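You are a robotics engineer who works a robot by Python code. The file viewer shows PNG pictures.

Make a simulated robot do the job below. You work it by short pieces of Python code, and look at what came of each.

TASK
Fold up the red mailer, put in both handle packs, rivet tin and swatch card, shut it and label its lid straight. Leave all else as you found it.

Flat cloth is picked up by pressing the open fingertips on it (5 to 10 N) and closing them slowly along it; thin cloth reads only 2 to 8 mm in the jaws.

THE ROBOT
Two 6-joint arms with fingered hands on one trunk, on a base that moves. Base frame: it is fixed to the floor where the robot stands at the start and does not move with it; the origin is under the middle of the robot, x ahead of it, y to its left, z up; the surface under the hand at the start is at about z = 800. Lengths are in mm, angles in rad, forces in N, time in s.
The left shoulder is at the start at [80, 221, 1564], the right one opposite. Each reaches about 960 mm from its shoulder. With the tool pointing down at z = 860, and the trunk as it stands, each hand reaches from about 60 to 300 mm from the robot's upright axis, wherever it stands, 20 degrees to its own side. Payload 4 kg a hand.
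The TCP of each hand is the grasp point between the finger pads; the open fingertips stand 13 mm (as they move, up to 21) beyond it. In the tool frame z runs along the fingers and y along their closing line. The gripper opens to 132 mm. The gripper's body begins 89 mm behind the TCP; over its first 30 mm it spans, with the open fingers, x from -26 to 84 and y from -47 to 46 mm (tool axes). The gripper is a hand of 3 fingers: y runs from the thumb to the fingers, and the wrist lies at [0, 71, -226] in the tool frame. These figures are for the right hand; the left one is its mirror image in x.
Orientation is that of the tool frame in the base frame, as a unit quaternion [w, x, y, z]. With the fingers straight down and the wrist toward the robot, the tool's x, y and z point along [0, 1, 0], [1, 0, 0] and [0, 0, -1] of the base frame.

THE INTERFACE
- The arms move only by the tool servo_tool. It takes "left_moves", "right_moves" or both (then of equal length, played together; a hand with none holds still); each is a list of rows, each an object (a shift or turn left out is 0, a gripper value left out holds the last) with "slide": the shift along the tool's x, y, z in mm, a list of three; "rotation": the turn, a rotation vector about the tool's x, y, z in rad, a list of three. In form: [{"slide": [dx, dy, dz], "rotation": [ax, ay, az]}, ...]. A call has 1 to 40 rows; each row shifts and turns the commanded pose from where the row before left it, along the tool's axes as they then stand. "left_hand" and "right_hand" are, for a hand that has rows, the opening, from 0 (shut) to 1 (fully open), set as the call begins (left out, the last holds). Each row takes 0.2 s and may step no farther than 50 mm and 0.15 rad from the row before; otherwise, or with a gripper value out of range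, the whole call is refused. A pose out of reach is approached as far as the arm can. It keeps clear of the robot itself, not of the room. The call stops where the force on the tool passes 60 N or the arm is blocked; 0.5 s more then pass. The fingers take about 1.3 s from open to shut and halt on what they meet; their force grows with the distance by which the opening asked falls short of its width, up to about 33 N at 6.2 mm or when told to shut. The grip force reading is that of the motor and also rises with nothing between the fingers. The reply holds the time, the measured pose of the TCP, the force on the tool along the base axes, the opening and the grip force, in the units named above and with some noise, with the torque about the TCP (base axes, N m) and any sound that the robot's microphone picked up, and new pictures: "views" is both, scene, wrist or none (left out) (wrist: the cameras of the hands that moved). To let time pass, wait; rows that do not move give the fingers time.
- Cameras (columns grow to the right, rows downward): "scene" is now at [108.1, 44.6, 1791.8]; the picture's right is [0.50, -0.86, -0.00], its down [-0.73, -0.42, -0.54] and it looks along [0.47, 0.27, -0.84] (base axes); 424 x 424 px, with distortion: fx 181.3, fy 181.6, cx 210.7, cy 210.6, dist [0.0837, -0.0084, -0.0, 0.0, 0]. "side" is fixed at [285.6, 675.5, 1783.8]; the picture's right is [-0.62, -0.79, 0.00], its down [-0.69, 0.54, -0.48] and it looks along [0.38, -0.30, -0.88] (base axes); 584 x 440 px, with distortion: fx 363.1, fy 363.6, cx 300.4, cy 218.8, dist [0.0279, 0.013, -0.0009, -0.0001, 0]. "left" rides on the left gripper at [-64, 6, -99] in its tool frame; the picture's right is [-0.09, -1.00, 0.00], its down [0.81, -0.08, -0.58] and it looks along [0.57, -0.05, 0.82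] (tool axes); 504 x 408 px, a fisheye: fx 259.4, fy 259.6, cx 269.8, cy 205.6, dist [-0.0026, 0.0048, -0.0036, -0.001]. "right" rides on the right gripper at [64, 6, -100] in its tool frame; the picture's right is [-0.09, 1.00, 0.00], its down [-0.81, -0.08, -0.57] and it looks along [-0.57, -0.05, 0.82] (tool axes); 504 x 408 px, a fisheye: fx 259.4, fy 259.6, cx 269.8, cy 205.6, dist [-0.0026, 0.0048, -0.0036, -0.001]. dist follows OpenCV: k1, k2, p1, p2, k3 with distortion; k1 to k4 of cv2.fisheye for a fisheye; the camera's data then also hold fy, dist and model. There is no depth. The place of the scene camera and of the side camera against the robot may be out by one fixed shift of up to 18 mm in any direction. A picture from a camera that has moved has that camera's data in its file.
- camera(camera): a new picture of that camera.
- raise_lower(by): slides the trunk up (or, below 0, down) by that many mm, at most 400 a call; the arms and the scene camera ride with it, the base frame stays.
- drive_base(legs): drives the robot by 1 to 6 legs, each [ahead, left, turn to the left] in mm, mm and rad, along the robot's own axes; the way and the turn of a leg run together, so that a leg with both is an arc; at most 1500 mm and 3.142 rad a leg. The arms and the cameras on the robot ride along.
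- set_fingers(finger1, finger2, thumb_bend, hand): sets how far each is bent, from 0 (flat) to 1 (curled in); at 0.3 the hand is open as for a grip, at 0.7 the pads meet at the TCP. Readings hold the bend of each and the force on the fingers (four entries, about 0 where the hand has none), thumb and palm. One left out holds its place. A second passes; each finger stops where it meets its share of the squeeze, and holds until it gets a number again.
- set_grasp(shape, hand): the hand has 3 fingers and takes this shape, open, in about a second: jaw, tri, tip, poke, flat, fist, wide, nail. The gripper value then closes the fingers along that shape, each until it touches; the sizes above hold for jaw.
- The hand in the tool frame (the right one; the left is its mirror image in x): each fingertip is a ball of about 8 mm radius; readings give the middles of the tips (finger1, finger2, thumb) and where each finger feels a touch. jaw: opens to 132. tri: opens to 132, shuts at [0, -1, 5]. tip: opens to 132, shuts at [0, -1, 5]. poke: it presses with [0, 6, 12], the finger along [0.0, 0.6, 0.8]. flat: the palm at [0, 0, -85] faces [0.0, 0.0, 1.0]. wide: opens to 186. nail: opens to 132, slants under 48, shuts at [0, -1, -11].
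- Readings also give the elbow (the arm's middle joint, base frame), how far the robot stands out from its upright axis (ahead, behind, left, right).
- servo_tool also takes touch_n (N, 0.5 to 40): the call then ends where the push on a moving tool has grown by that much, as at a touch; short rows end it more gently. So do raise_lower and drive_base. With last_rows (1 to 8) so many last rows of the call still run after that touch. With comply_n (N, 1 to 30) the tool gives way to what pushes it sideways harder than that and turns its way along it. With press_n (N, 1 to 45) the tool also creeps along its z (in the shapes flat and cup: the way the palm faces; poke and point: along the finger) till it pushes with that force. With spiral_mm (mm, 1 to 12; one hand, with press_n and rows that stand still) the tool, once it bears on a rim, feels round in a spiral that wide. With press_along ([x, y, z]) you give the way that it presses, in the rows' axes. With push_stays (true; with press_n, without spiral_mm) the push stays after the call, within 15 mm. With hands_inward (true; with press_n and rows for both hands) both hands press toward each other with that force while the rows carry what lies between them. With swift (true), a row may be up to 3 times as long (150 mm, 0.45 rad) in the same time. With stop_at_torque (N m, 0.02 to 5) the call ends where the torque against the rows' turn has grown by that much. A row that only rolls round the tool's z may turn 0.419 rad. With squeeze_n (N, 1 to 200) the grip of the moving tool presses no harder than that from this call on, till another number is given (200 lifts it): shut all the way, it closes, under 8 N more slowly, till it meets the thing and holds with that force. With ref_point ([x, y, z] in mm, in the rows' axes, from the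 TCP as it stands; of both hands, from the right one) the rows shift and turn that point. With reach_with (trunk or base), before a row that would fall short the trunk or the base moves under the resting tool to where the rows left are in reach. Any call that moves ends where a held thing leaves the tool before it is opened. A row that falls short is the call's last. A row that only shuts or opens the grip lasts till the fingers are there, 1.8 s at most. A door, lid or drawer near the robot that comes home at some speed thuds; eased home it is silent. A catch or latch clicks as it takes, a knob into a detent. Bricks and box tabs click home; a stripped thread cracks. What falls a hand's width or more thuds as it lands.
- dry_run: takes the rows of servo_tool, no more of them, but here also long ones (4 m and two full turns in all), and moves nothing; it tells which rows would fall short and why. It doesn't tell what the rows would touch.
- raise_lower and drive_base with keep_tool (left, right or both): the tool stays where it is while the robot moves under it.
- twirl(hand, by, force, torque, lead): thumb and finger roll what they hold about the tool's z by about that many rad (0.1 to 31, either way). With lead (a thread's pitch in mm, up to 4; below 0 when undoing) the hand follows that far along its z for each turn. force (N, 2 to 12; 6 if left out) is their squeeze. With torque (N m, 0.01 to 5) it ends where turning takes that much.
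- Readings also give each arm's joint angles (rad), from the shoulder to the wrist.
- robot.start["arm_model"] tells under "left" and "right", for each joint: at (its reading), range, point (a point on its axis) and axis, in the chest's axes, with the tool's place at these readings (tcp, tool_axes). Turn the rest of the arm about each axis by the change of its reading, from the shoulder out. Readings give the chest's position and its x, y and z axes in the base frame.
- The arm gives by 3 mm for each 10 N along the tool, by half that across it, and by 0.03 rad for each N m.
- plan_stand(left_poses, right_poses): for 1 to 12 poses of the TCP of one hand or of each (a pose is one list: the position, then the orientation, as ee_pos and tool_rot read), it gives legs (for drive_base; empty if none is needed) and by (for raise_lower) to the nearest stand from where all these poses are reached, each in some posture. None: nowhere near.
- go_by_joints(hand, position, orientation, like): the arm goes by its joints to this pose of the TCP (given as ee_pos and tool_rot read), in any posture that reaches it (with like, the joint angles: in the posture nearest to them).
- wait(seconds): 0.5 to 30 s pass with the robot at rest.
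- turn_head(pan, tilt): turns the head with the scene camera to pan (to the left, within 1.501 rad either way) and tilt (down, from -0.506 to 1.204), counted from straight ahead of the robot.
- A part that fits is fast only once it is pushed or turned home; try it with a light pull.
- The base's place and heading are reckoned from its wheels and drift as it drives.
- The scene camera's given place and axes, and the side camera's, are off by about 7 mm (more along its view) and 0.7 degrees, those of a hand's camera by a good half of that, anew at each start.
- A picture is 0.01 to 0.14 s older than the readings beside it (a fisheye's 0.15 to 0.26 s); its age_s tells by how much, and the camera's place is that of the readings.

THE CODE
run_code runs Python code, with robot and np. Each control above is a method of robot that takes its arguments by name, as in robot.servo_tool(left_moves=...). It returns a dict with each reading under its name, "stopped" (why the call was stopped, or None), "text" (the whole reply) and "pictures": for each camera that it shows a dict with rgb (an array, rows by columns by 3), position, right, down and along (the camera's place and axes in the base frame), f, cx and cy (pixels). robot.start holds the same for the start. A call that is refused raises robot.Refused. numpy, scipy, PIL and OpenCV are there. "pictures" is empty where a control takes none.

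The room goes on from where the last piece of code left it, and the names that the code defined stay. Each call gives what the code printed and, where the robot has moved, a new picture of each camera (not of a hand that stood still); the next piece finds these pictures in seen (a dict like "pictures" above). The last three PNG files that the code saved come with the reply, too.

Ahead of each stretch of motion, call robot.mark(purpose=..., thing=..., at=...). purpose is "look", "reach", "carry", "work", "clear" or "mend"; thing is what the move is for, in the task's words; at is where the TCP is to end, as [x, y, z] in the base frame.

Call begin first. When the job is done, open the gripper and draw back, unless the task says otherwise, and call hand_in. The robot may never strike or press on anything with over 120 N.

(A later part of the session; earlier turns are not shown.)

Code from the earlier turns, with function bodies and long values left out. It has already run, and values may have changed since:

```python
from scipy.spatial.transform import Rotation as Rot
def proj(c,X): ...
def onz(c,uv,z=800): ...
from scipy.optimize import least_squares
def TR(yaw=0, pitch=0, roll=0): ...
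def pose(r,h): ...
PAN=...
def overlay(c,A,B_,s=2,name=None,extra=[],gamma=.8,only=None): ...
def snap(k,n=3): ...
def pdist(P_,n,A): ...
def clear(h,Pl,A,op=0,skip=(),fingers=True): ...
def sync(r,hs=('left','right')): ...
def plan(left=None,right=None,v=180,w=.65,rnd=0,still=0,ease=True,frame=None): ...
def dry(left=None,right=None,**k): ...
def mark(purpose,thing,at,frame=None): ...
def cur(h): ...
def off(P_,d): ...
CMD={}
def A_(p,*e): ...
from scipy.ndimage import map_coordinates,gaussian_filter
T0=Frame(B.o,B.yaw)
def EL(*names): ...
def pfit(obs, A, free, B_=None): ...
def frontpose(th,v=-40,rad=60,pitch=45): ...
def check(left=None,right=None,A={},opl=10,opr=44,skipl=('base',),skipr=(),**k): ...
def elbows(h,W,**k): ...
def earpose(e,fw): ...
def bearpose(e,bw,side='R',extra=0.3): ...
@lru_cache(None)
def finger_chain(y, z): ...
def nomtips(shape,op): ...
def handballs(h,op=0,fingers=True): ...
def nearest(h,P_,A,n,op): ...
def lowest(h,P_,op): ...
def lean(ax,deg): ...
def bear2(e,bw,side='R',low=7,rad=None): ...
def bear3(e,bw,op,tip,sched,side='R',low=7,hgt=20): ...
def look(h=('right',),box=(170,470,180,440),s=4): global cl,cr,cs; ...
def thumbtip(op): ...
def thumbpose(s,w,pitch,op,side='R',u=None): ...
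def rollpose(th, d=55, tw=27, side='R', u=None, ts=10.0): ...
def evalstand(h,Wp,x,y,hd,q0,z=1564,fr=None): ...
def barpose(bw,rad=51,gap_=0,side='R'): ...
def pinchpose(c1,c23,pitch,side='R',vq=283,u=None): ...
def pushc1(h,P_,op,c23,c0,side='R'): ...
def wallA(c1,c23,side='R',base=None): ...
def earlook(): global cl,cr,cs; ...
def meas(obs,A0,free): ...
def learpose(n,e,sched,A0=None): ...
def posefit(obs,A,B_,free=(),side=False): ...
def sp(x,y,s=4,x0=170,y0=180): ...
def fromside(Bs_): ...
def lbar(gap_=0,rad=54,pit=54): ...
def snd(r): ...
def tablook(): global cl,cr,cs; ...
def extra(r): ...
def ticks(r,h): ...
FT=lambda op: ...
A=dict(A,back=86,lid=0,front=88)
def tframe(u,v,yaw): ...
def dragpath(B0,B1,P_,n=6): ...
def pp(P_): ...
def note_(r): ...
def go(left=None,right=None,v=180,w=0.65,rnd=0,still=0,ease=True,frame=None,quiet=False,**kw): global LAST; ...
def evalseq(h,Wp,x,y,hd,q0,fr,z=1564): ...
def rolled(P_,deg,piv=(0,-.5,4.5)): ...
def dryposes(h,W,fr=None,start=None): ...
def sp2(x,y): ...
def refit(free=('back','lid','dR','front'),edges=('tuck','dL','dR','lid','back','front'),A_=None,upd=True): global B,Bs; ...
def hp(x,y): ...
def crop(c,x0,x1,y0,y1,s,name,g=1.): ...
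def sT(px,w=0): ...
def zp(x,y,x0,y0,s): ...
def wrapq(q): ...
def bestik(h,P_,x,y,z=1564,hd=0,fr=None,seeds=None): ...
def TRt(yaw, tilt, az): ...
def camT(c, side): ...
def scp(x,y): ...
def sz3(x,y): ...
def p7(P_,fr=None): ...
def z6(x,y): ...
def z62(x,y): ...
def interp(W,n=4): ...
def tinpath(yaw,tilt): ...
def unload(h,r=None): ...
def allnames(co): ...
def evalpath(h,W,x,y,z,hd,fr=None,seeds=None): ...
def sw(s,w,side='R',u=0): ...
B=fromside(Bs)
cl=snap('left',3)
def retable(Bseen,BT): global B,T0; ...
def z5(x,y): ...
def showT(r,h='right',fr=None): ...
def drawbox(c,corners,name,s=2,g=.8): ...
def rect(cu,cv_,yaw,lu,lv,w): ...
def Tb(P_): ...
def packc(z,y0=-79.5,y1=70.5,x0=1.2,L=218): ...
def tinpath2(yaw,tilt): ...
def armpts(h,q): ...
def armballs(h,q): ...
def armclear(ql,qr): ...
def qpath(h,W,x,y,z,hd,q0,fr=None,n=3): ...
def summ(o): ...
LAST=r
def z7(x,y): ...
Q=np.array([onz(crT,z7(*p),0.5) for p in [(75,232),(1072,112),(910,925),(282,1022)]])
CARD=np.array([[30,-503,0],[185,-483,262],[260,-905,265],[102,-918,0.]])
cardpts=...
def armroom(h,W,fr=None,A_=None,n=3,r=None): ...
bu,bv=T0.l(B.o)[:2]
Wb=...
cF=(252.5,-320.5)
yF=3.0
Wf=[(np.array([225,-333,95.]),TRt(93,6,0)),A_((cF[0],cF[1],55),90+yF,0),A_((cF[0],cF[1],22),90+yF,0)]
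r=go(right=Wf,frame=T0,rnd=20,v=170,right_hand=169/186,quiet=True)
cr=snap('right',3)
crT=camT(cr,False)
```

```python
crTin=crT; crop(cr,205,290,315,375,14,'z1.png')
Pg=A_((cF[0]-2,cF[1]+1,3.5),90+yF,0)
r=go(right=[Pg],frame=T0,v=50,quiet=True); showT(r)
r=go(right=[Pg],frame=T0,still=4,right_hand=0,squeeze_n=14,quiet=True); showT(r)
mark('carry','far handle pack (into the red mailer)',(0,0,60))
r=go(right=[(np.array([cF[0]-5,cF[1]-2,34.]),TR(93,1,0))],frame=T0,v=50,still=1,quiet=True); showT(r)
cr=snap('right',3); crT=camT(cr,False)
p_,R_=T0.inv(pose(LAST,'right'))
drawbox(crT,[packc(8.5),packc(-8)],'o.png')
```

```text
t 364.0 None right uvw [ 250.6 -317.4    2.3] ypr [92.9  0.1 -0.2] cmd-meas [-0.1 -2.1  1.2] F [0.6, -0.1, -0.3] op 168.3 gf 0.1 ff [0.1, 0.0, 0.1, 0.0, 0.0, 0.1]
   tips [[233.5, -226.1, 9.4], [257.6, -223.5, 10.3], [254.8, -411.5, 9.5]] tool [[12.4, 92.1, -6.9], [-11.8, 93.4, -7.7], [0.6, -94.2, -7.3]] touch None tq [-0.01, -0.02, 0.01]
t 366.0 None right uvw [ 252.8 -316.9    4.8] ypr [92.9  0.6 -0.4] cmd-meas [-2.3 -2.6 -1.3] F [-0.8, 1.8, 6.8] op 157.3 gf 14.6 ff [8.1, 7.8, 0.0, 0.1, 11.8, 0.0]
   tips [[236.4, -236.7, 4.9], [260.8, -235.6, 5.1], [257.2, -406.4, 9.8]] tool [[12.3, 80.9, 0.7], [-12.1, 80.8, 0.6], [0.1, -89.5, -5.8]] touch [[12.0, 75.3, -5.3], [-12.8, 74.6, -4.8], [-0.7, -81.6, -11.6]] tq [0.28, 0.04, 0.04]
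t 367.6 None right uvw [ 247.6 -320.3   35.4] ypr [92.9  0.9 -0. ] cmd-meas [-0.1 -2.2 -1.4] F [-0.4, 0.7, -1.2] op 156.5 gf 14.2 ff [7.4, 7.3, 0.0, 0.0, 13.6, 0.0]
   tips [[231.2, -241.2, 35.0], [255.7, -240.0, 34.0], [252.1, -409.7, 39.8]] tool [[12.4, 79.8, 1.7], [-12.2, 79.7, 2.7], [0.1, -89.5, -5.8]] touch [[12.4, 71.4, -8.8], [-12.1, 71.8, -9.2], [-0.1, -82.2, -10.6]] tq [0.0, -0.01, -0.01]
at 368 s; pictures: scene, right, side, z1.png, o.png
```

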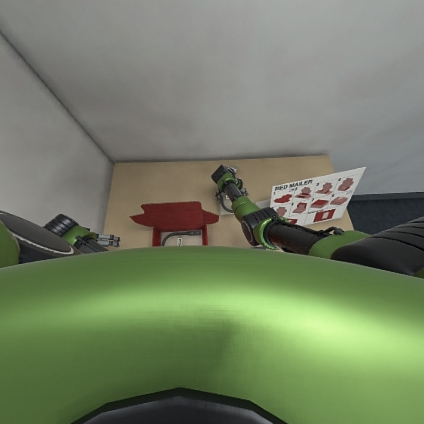

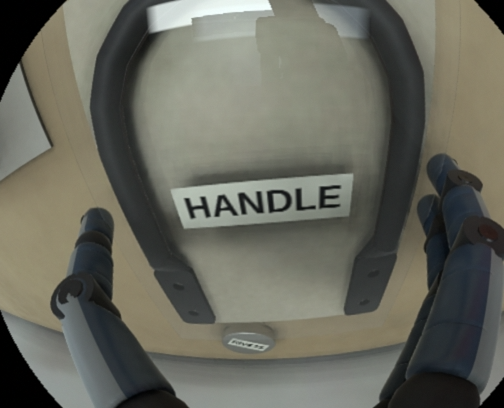

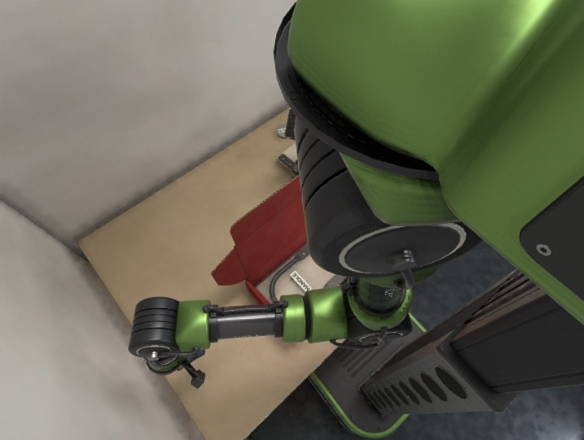

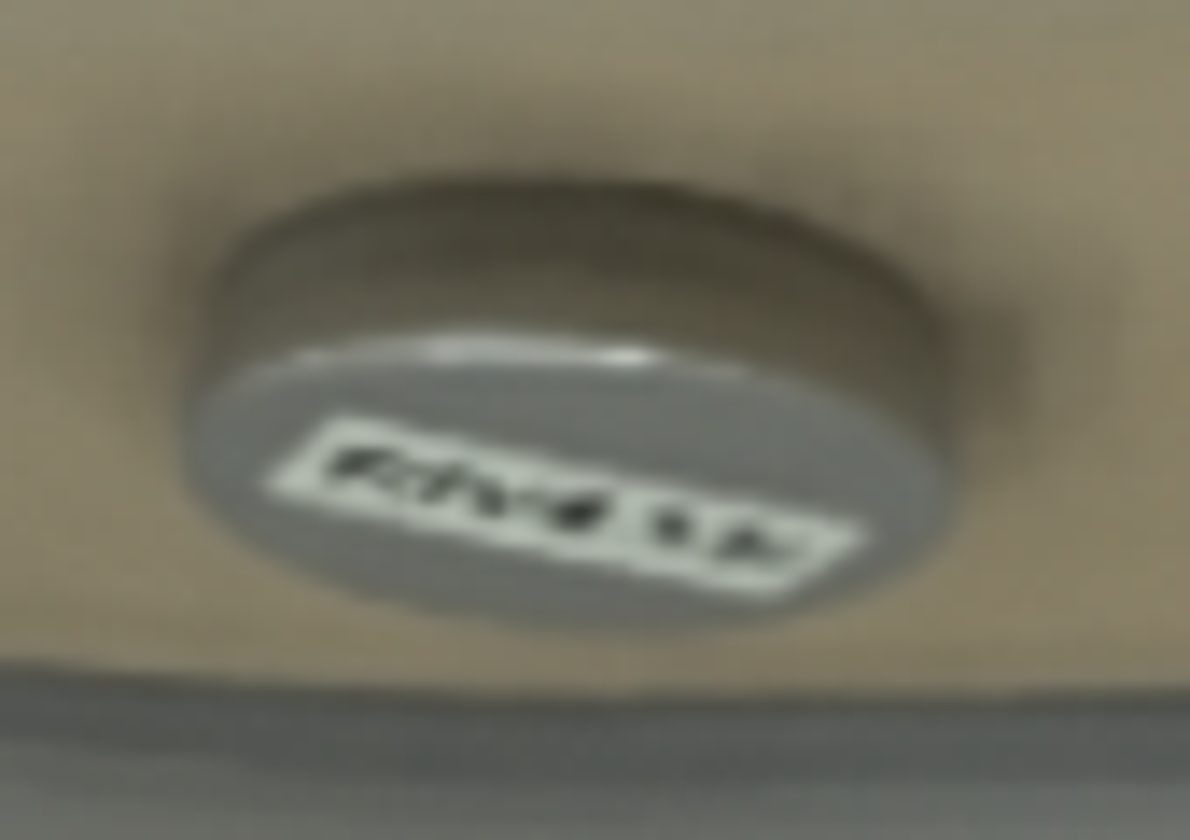

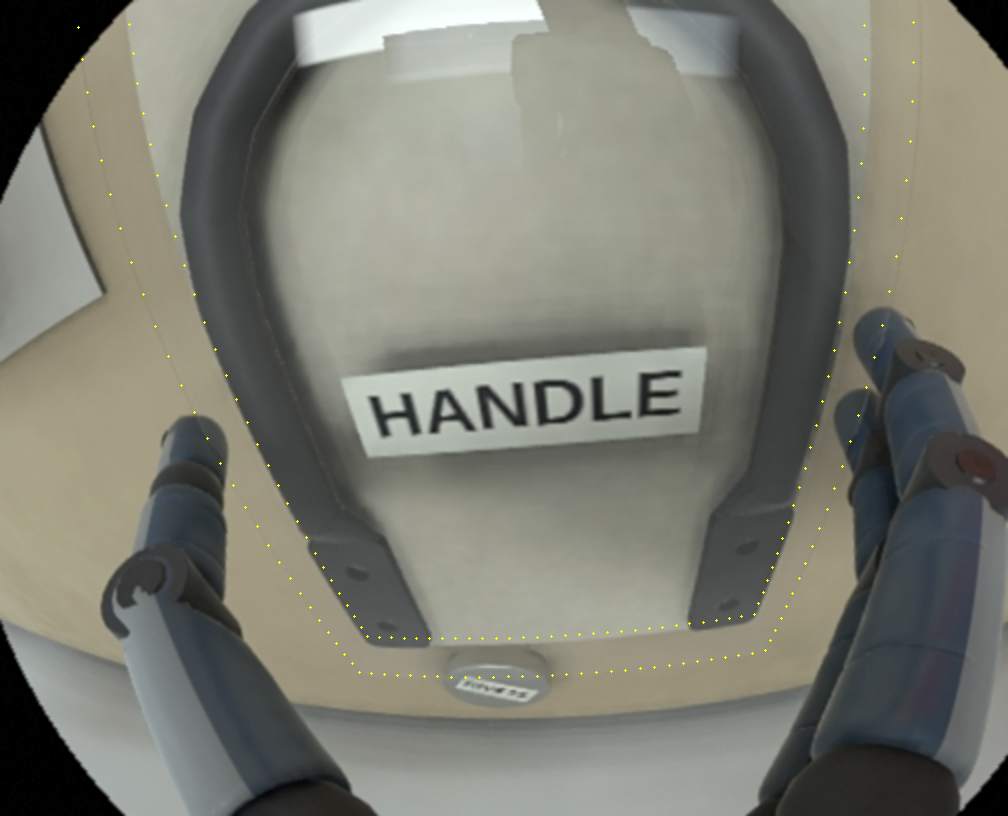

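```python
X0=-4.3
packpts=np.array([[X0+a*109,y,z] for a in np.linspace(-1,1,12) for y in np.linspace(-79.5,70.5,8) for z in (-8,8.5)])
def loadclear(pts,W,fr,rnd=25,skip=('base',)):
    out=[]
    for p,R in plan(right=W,frame=fr,rnd=rnd,v=90)['right']:
        X=pts@R.T+p; Xb=B.l(X); XT=T0.l(X)
        o=[(round(float(pdist(Xb,n,A).min())),n) for n in PAN if n not in skip]
        o.append((round(float(np.linalg.norm(XT[:,None]-cardpts[None],axis=2).min())),'card'))
        o.append((round(float(np.linalg.norm(np.maximum(0,np.maximum(np.array([-203,-467,0])-XT,XT-np.array([-52,-344,79]))),axis=1).min())),'disp'))
        out.append(min(o))
    return out
Wb=[(np.array([235,-340,78.]),lean((0,-1,0),5)@TR(93,3,0)),(np.array([30,-375,136.]),lean((0,-1,0),6)@TR(90,13,0)),A_((-80,-290,146),50,26),A_((bu-32,bv-60,150),8,26),A_((bu+5,bv+5,138),1.2,25)]
print(loadclear(packpts,Wb,T0)); _=armroom('right',Wb)
t=dry(right=Wb,frame=T0,rnd=25); assert 'every row' in t,t
```

```text
[(109, 'back'), (103, 'card'), (90, 'card'), (78, 'card'), (70, 'card'), (64, 'card'), (62, 'card'), (60, 'card'), (57, 'card'), (55, 'card'), (52, 'disp'), (36, 'disp'), (22, 'disp'), (16, 'disp'), (18, 'disp'), (19, 'disp'), (19, 'disp'), (19, 'disp'), (19, 'disp'), (20, 'disp'), (23, 'disp'), (25, 'disp'), (25, 'disp'), (25, 'disp'), (25, 'disp'), (26, 'disp'), (26, 'disp'), (28, 'dR'), (25, 'dR'), (23, 'dR'), (24, 'dR'), (25, 'outR'), (25, 'outR'), (23, 'inR'), (21, 'outR'), (18, 'outR'), (16, 'inR'), (19, 'inL')]
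IK ((0.19, 5), 52) box (84, 'tuck') card 110 arms 39 wall 366
at 368 s; pictures: scene, side
```

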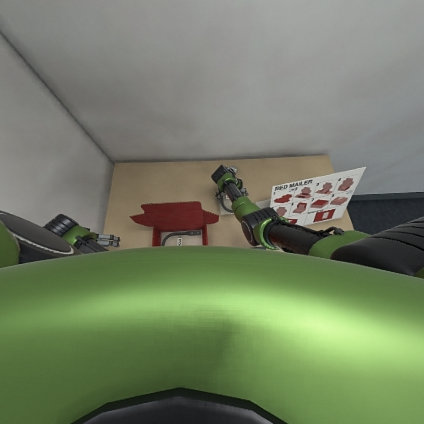

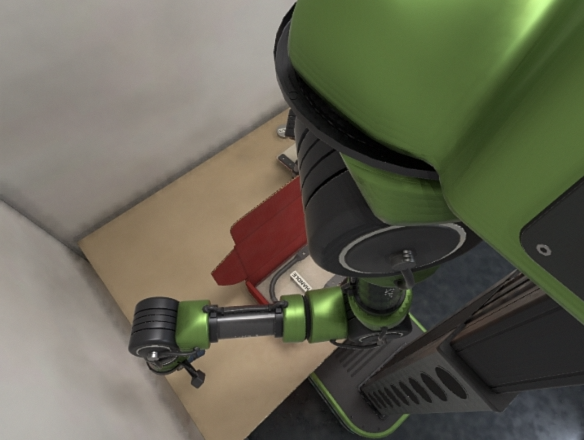

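```python
Wb[1]=(np.array([30,-375,141.]),Wb[1][1])
r=go(right=Wb,frame=T0,rnd=25,v=165,w=.6,quiet=True); showT(r,fr=B)
look(box=(180,470,110,400))
p_,R_=B.inv(pose(LAST,'right')); PC=packc(8.5,x0=X0); print(np.round(PC,1))
drawbox(cl,[[B.w(q) for q in PC]],'o2.png'); overlay(cr,A,B,2,'o.png')
```

```text
t 373.0 None right uvw [  6.1   7.1 140. ] ypr [-0.3 25.   0. ] cmd-meas [-1.  -2.2 -2. ] F [0.2, -0.6, -1.5] op 157.3 gf 14.0 ff [8.0, 5.3, 0.0, 0.0, 12.5, 0.0]
   tips [[78.0, 18.7, 171.6], [79.4, -5.9, 171.5], [-78.7, 7.3, 105.8]] tool [[11.9, 78.4, 1.8], [-12.7, 79.7, 2.5], [-0.2, -91.4, -4.8]] touch [[12.3, 71.1, -8.1], [-11.6, 72.3, -7.5], [0.3, -82.5, -10.7]] tq [-0.03, -0.01, -0.03]
[[  74.1  111.5  162.2]
 [ -61.8  112.1   98.8]
 [ -62.8 -105.9   98.7]
 [  73.1 -106.5  162.1]]
at 373 s; pictures: scene, right, side, h.png, o2.png, o.png
```

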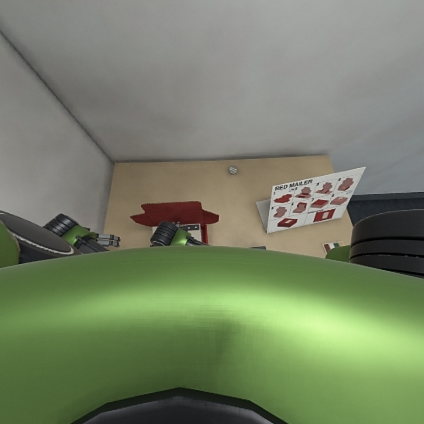

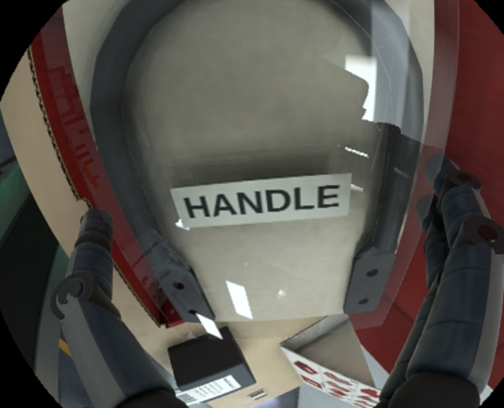

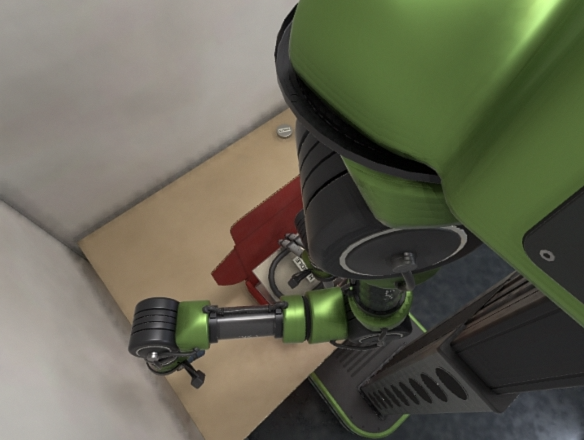

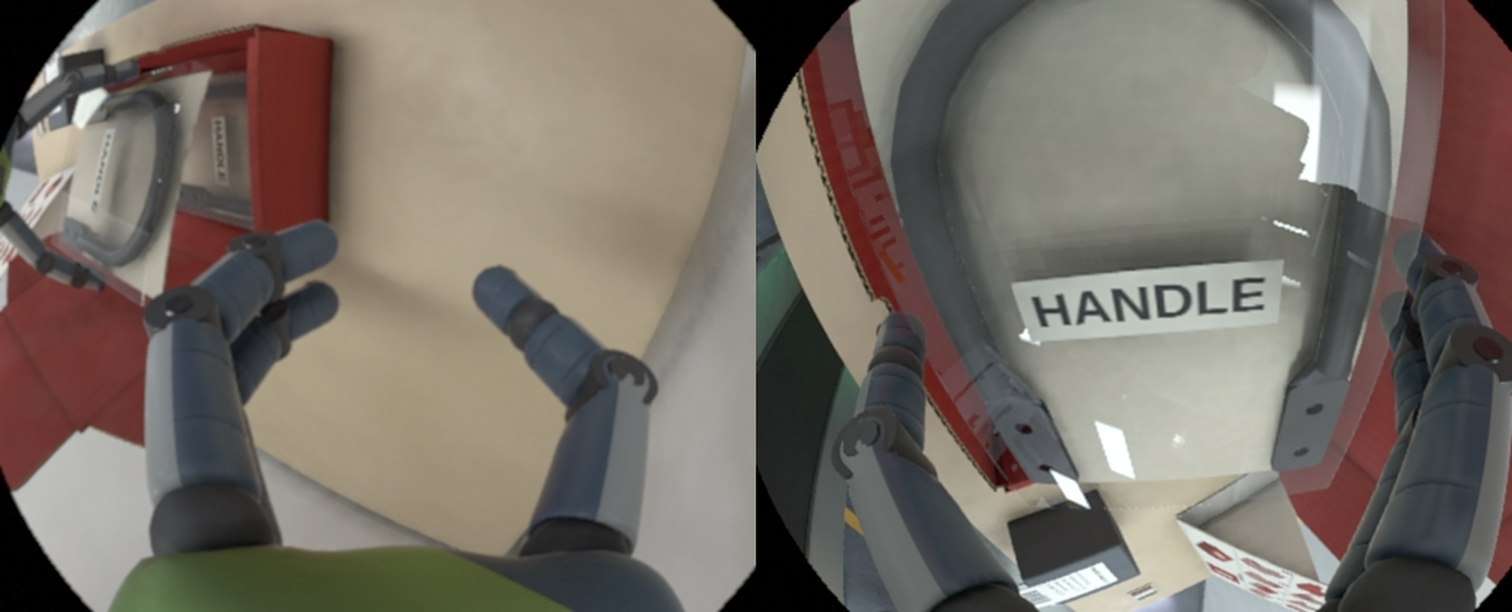

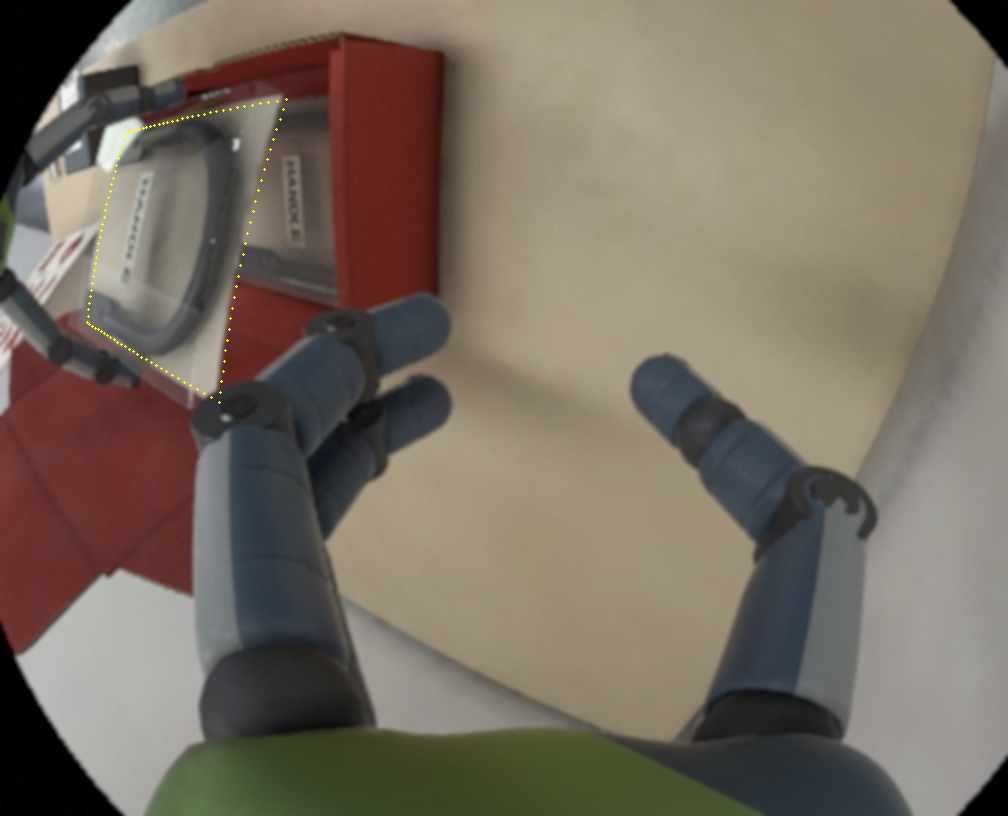

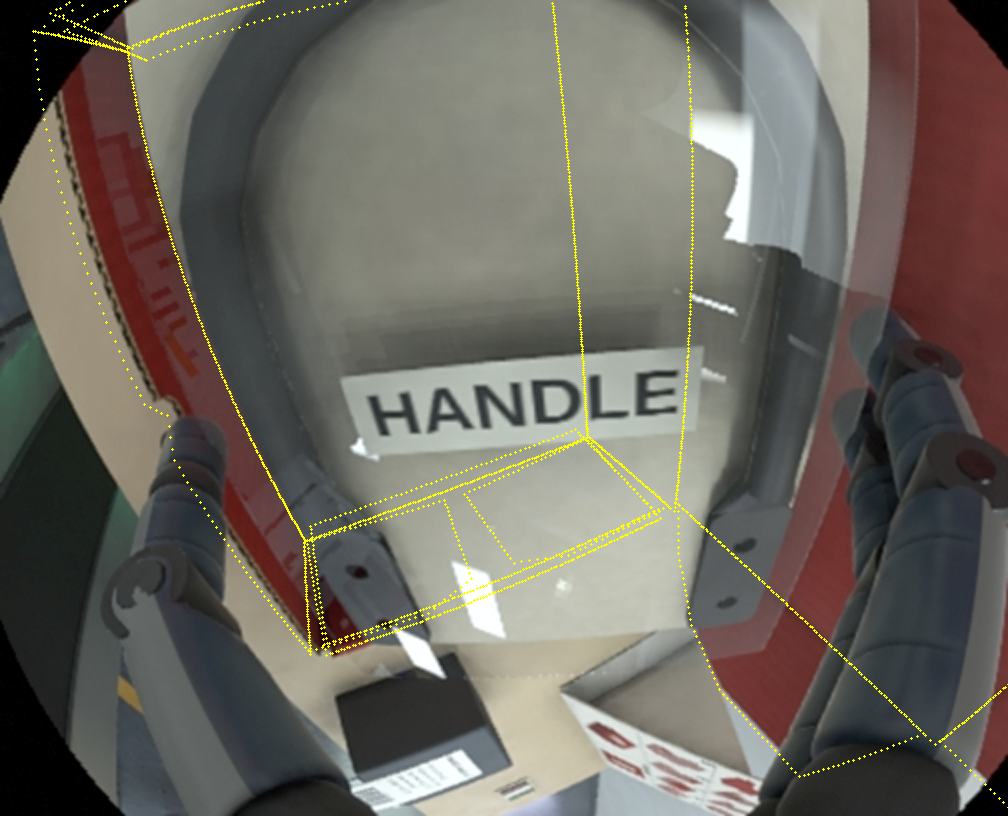

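```python
r=go(right=[A_((6.5,4.5,110),0.2,24.5),A_((6,4.5,67),0.2,24.5)],rnd=6,v=90,quiet=True); showT(r,fr=B)
r=go(right=[A_((5.5,4.5,54),0.2,24.5)],v=20,ease=False,touch_n=1.8,quiet=True); showT(r,fr=B)
look(box=(180,470,110,400))
```

```text
t 374.7 None right uvw [ 5.6  5.7 66.5] ypr [ 0.4 24.6  0.1] cmd-meas [ 0.4 -1.2  0.5] F [0.3, -0.3, -0.9] op 157.5 gf 14.3 ff [8.3, 5.2, 0.0, 0.0, 12.6, 0.1]
   tips [[77.5, 18.1, 97.6], [79.1, -6.5, 97.4], [-79.5, 5.0, 32.8]] tool [[11.9, 78.4, 1.8], [-12.7, 79.7, 2.5], [-0.2, -91.4, -4.8]] touch [[12.2, 73.5, -8.0], [-11.8, 72.3, -8.0], [0.4, -82.2, -10.6]] tq [0.01, 0.04, 0.01]
  >> ["stopped in row 4 (right hand): the force on the tool changed by as much as was asked; the commanded pose now lies on the row's line, as far along as the tool got"]
t 376.2 stopped in row 4 (right hand): the force on the tool changed by as much as was asked; the commanded pose now lies on the row's line, as far along as the tool got right uvw [ 5.8  6.7 58.6] ypr [ 0.3 24.4  0.2] cmd-meas [0. 0. 0.] F [0.4, -0.8, 1.3] op 157.5 gf 14.3 ff [8.5, 5.0, 0.0, 0.0, 13.5, 0.0]
   tips [[77.9, 19.0, 89.5], [79.5, -5.6, 89.3], [-79.4, 6.1, 25.2]] tool [[11.9, 78.4, 1.8], [-12.7, 79.7, 2.5], [-0.2, -91.4, -4.8]] touch [[11.6, 71.2, -8.4], [-11.9, 72.2, -8.2], [0.3, -83.2, -10.1]] tq [0.0, 0.11, -0.03]
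at 376 s; pictures: scene, right, side, s.png, h.png
```

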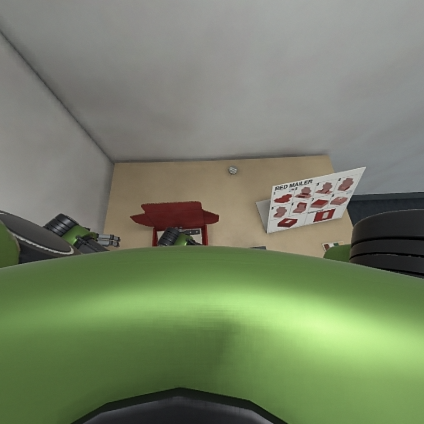

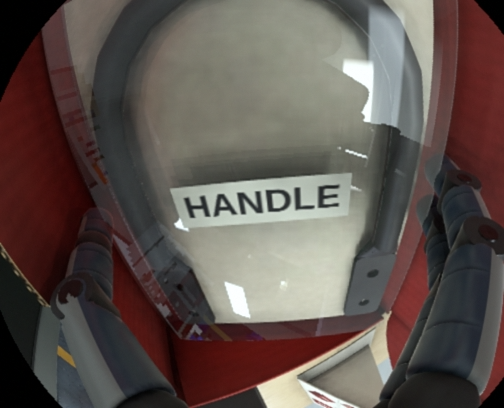

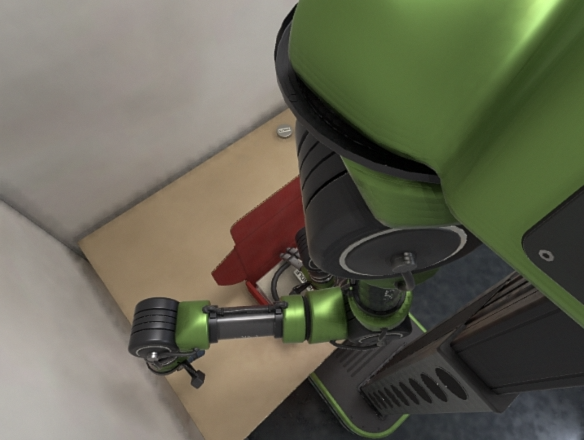

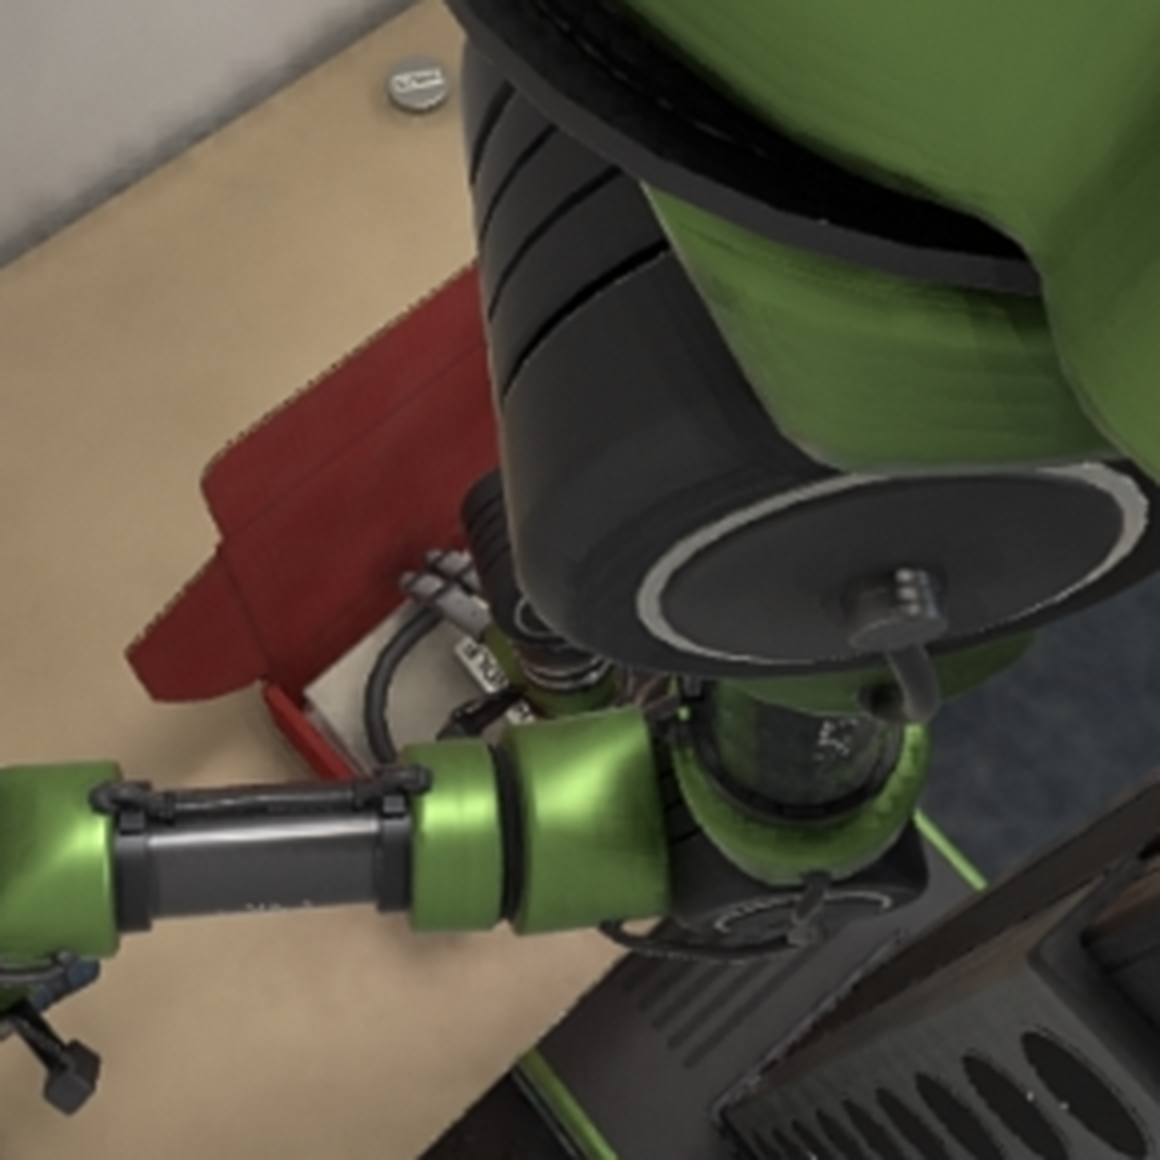

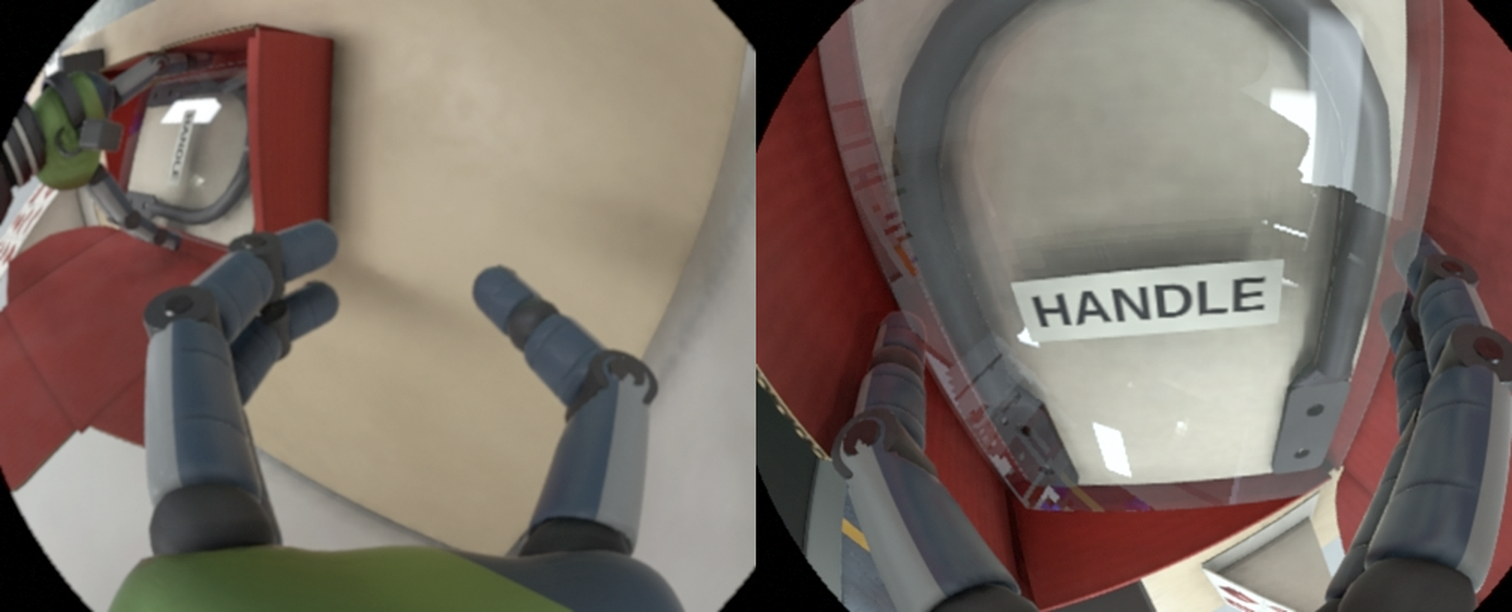

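```python
c0=cur('right')
mark('clear','far handle pack',(6,0,145))
r=go(right=[off(c0,(0,0,0.8))],v=15,ease=False,still=3,right_hand=161/186,quiet=True); showT(r,fr=B)
look(box=(180,470,110,400))
def z14(x,y): return zp(x,y,205,315,14)
top=[(185,440),(950,500),(530,345),(610,632),(300,362),(780,385),(330,575),(850,590)]; botp=[(520,178),(300,215),(780,215),(215,285),(930,320)]
def f(x):
    a=[np.linalg.norm(onz(crTin,z14(*p),-3.5+x[3])[:2]-x[:2])-x[2] for p in top]+[np.linalg.norm(onz(crTin,z14(*p),-3.5)[:2]-x[:2])-x[2] for p in botp]
    return a
s_=least_squares(f,[430,-352,26,14]); print(s_.x.round(1),s_.fun.round(1)); TIN=s_.x
```

```text
t 377.6 None right uvw [ 6.   6.5 58.6] ypr [ 0.3 24.6 -0. ] cmd-meas [-0.2  0.2  0.8] F [0.6, -0.4, 0.0] op 159.5 gf 0.1 ff [0.0, 0.1, 0.1, 0.0, 0.7, 0.0]
   tips [[78.8, 18.9, 91.2], [79.6, -4.9, 92.0], [-80.8, 6.9, 27.0]] tool [[12.0, 79.8, 0.7], [-11.8, 80.7, 0.3], [0.9, -92.1, -7.3]] touch [None, None, [0.1, -100.8, -9.4]] tq [0.01, -0.05, -0.04]
[ 434.1 -352.4   26.4   12.5] [ 0.3  0.3  0.   1.   0.6 -0.3 -0.7 -0.4  0.1 -0.4  0.3 -0.4 -0.5]
at 378 s; pictures: scene, side, s.png, h.png
```

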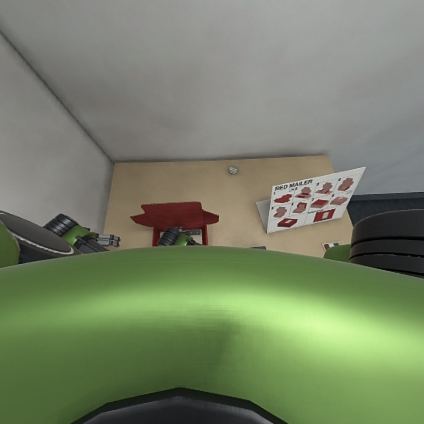

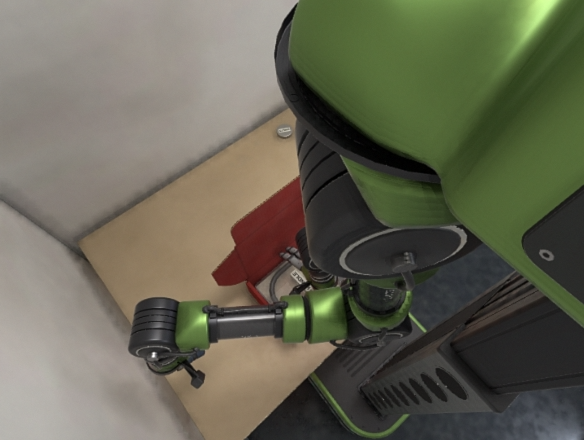

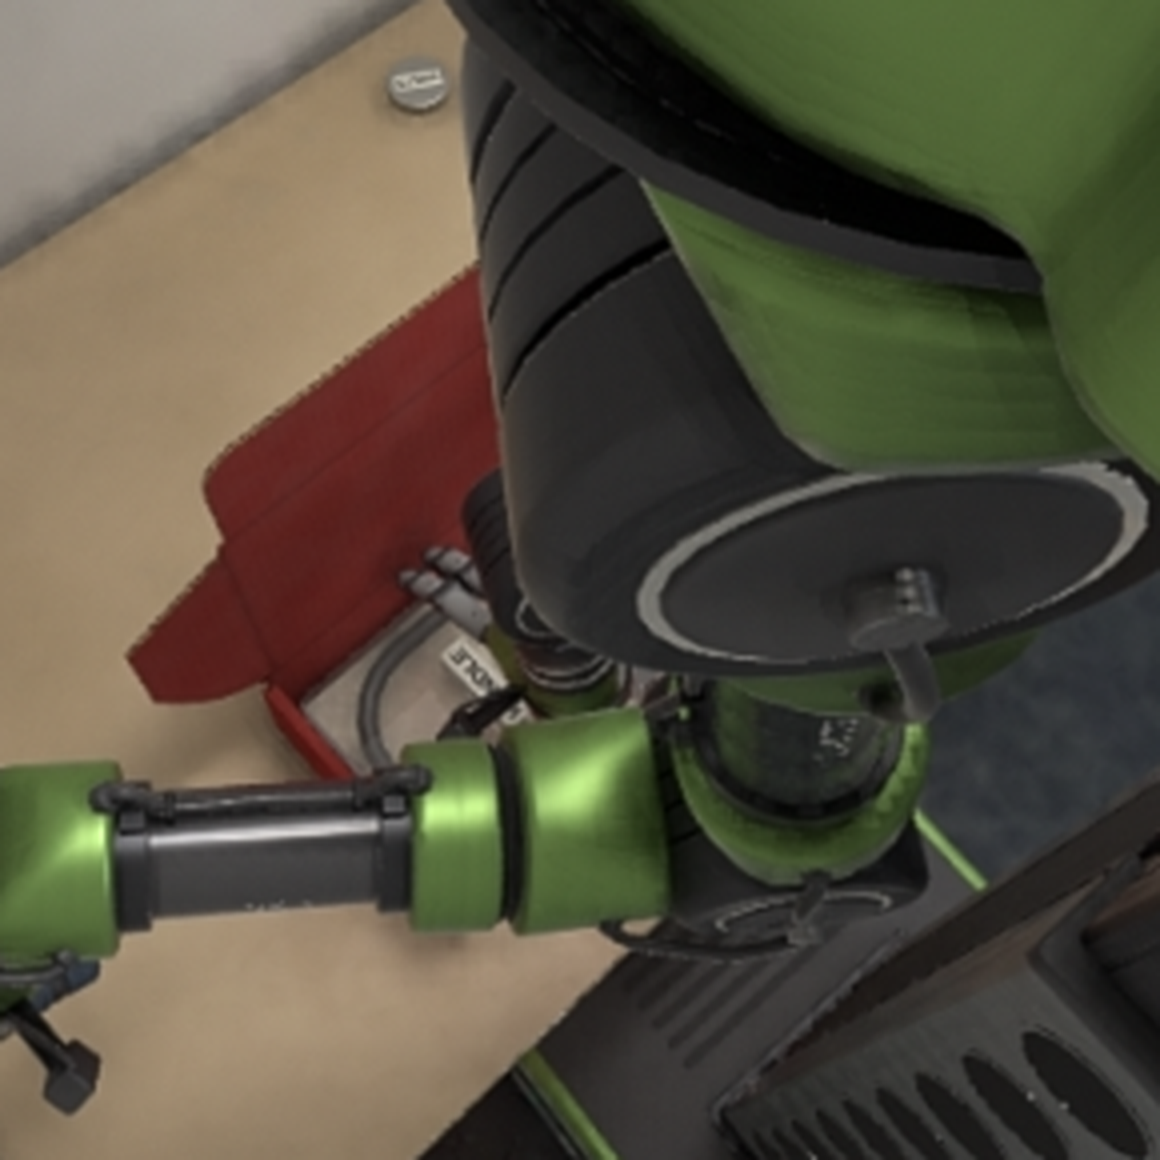

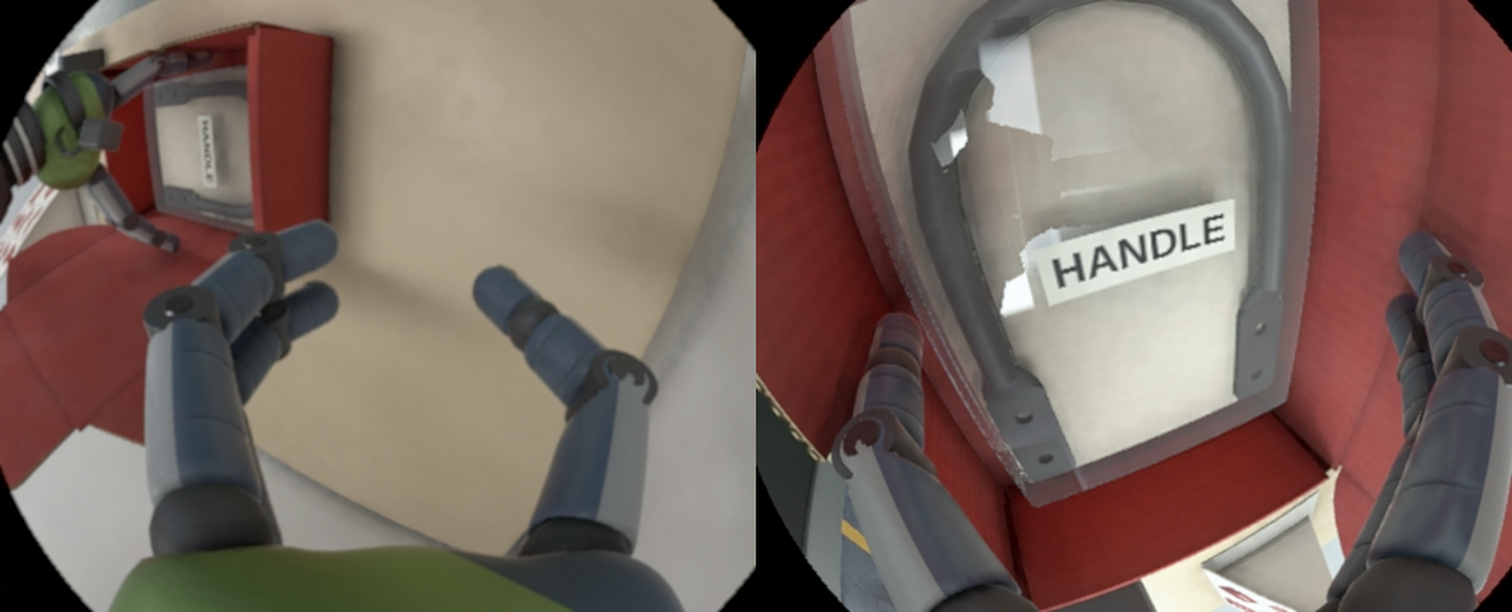

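```python
c0=cur('right'); tc=np.array([TIN[0],TIN[1]])
def bT(P_): return T0.inv(B.pose(*P_))
Wt=[bT(off(c0,(2,0,30))),bT(off(c0,(3,0,80))),bT(A_((-22,-70,142),10,25)),A_((-58,-255,142),55,22),(np.array([30,-345,140.]),TRt(110,6,0)),(np.array([220,-345,145.]),TRt(150,4,0)),(np.array([tc[0]-3,tc[1],150.]),TRt(165,2,0))]
o=armroom('right',Wt); print([a[1] for a in o])
S_=plan(right=Wt,rnd=20,frame=T0)['right']; tipsW=LAST['right_fingertips']
print([clear('right',B.inv(p),A,tipsW,skip=('base',))[0] for p in S_])
print(dry(right=Wt,rnd=20,frame=T0,v=220,w=.74))
for dz in (-100,-120,-140):
    r2=dict(LAST); r2['chest position']=np.array(LAST['chest position'])+[0,0,dz]; r2['right_joint angles']=o[-1][0]
    o2=armroom('right',[(np.array([tc[0],tc[1],50.]),TRt(165,2,0)),(np.array([tc[0],tc[1],8.]),TRt(165,0,0))],r=r2)
    print(bestik('left',T0.inv(CMD['left']),*r2['chest position'],seeds=[LAST['left_joint angles']]))
```

```text
IK ((0.11, 5), 58) box (72, 'tuck') card 122 arms 53 wall 365
[0.4, 0.35, 0.3, 0.25, 0.23, 0.21, 0.2, 0.14, 0.11, 0.13, 0.11, 0.2, 0.38, 0.58, 0.77, 0.77, 0.63, 0.51, 0.43]
[(4, 'thd', 'front'), (8, 'thd', 'front'), (16, 'f2d', 'lid'), (21, 'thd', 'front'), (23, 'thd', 'front'), (24, 'thd', 'front'), (35, 'thd', 'outR'), (55, 'f2d', 'dR'), (57, 'f2d', 'dR'), (49, 'thd', 'disp'), (34, 'thd', 'disp'), (34, 'thd', 'disp'), (38, 'thd', 'disp'), (42, 'thd', 'disp'), (45, 'f2d', 'dR'), (42, 'f2d', 'dR'), (37, 'thd', 'card'), (28, 'thd', 'card'), (22, 'thd', 'card'), (25, 'thd', 'card'), (31, 'thd', 'card'), (38, 'thd', 'card'), (46, 'thd', 'card'), (44, 'cam', 'card'), (40, 'cam', 'card'), (37, 'cam', 'card'), (36, 'cam', 'card'), (52, 'cam', 'card'), (52, 'thd', 'wallB'), (16, 'thd', 'wallB'), (-3, 'thd', 'wallB')]
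every row is in reach
right fingertips at the last pose, as now bent (base frame): [[920.0, 155.0, 949.0], [924.0, 178.0, 949.0], [1090.0, 129.0, 963.0]]
IK ((0.27, 3), 344) box (133, 'dR') card 92 arms 302 wall 661
(0.19, 5, 84, [0.97, -0.21, 0.0, 2.22, -0.17, -1.81, -2.56])
IK ((0.39, 6), 338) box (121, 'dR') card 86 arms 301 wall 661
(0.13, 5, 88, [0.97, -0.19, 0.0, 2.26, -0.17, -1.88, -2.57])
IK ((0.36, 6), 333) box (109, 'dR') card 82 arms 300 wall 661
(0.06, 5, 93, [0.97, -0.16, 0.0, 2.3, -0.17, -1.94, -2.59])
at 378 s; pictures: scene, side
```

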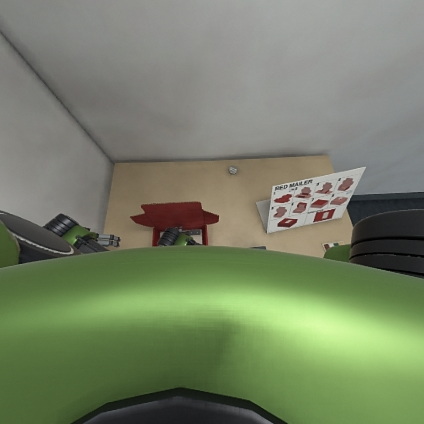

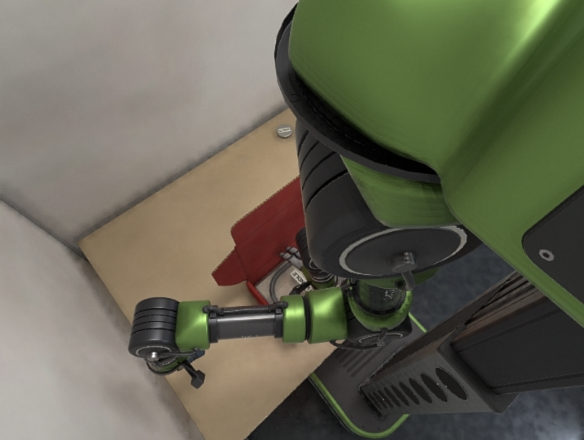

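```python
print([onz(crTin,z14(*p),-3.5).round() for p in [(100,672),(600,700),(1100,692)]])
r=go(right=Wt[:2],frame=T0,rnd=10,v=170,quiet=True)
mark('reach','rivet tin',(tc[0],tc[1],8),T0)
Wt[-1]=(np.array([tc[0]-8,tc[1],160.]),TRt(165,3,0))
r=go(right=Wt[2:],frame=T0,rnd=25,v=220,w=.74,right_hand=68/186,quiet=True); showT(r)
tipsW=r['right_fingertips']; print(clear('right',cur('right'),A,tipsW))
```

```text
[array([ 511., -405.,   -4.]), array([ 513., -360.,   -3.]), array([ 512., -315.,   -4.])]
t 385.4 None right uvw [ 426.5 -353.9  159.1] ypr [164.7  -3.1  -0.9] cmd-meas [-0.4  1.4  0.9] F [0.8, -0.2, 0.1] op 68.4 gf 0.0 ff [0.1, 0.0, 0.0, 0.0, 0.1, 0.0]
   tips [[383.5, -354.0, 151.7], [389.6, -330.7, 152.4], [468.6, -365.6, 158.4]] tool [[11.5, 41.7, 5.0], [-12.6, 42.0, 4.7], [0.2, -43.6, 3.1]] touch None tq [-0.02, -0.03, 0.01]
[(35, 'thp', 'wallB'), (126, 'cam', 'card')]
at 385 s; pictures: scene, right, side
```

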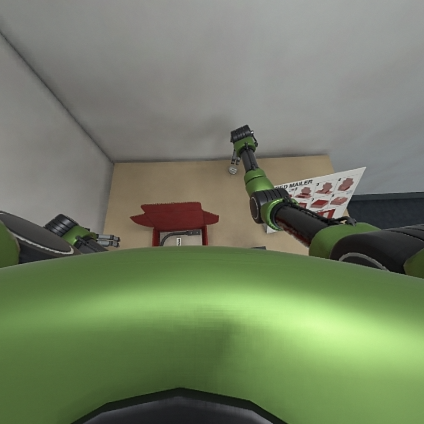

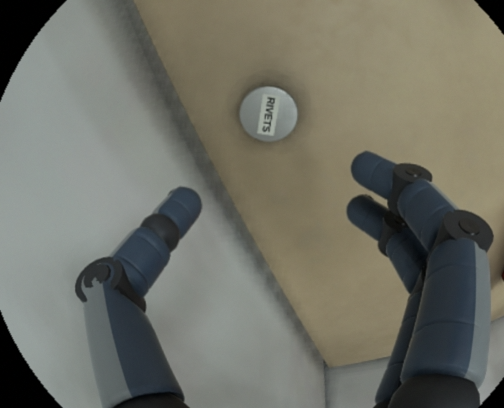

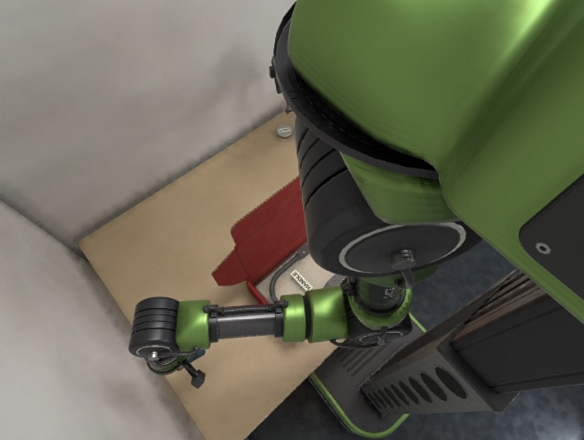

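```python
def tincentre(c,wtop):
    im=c['rgb'].astype(float); uv0=proj(c,np.array([[TIN[0],TIN[1],wtop]]))[0]
    g=gaussian_filter(im[...,0]-im[...,2],.8)   # table is warm, tin is grey
    pts=[]
    for a in np.radians(np.arange(0,360,10)):
        P_=np.array([[TIN[0]+r_*np.cos(a),TIN[1]+r_*np.sin(a),wtop] for r_ in np.arange(14,40,.25)]); uv=proj(c,P_)
        pr=map_coordinates(g,[uv[:,1],uv[:,0]],order=1); i=np.gradient(pr).argmax(); pts.append(P_[i,:2])
    pts=np.array(pts); s=least_squares(lambda x:np.linalg.norm(pts-x[:2],axis=1)-x[2],[TIN[0],TIN[1],26],loss='soft_l1',f_scale=.3); return s.x.round(1),np.abs(s.fun).mean().round(2)
cr=snap('right',2); cA=camT(cr,False); print(tincentre(cA,9))
r=note_(robot.raise_lower(by=-110,keep_tool='left')); LAST=r; sync(r); showT(r); print(r['chest position'])
cr=snap('right',3); cB=camT(cr,False); print(tincentre(cB,9),tincentre(cB,12))
```

```text
(array([ 437.4, -351.9,   27.9]), np.float64(0.2))
t 387.6 None right uvw [ 427.2 -351.7   49.8] ypr [164.7  -3.1  -0.9] cmd-meas [0. 0. 0.] F [0.7, -0.6, 0.3] op 68.4 gf 0.1 ff [0.0, 0.0, 0.0, 0.0, 0.0, 0.0]
   tips [[384.2, -351.8, 42.4], [390.3, -328.5, 43.1], [469.3, -363.4, 49.1]] tool [[11.5, 41.7, 5.0], [-12.6, 42.0, 4.7], [0.2, -43.6, 3.1]] touch None tq [0.01, -0.01, 0.03]
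[289.6, 299.3, 1453.7]
(array([ 435.4, -350.8,   27.5]), np.float64(0.15)) (array([ 434.5, -352.2,   26.9]), np.float64(0.14))
at 388 s; pictures: scene, right, side
```

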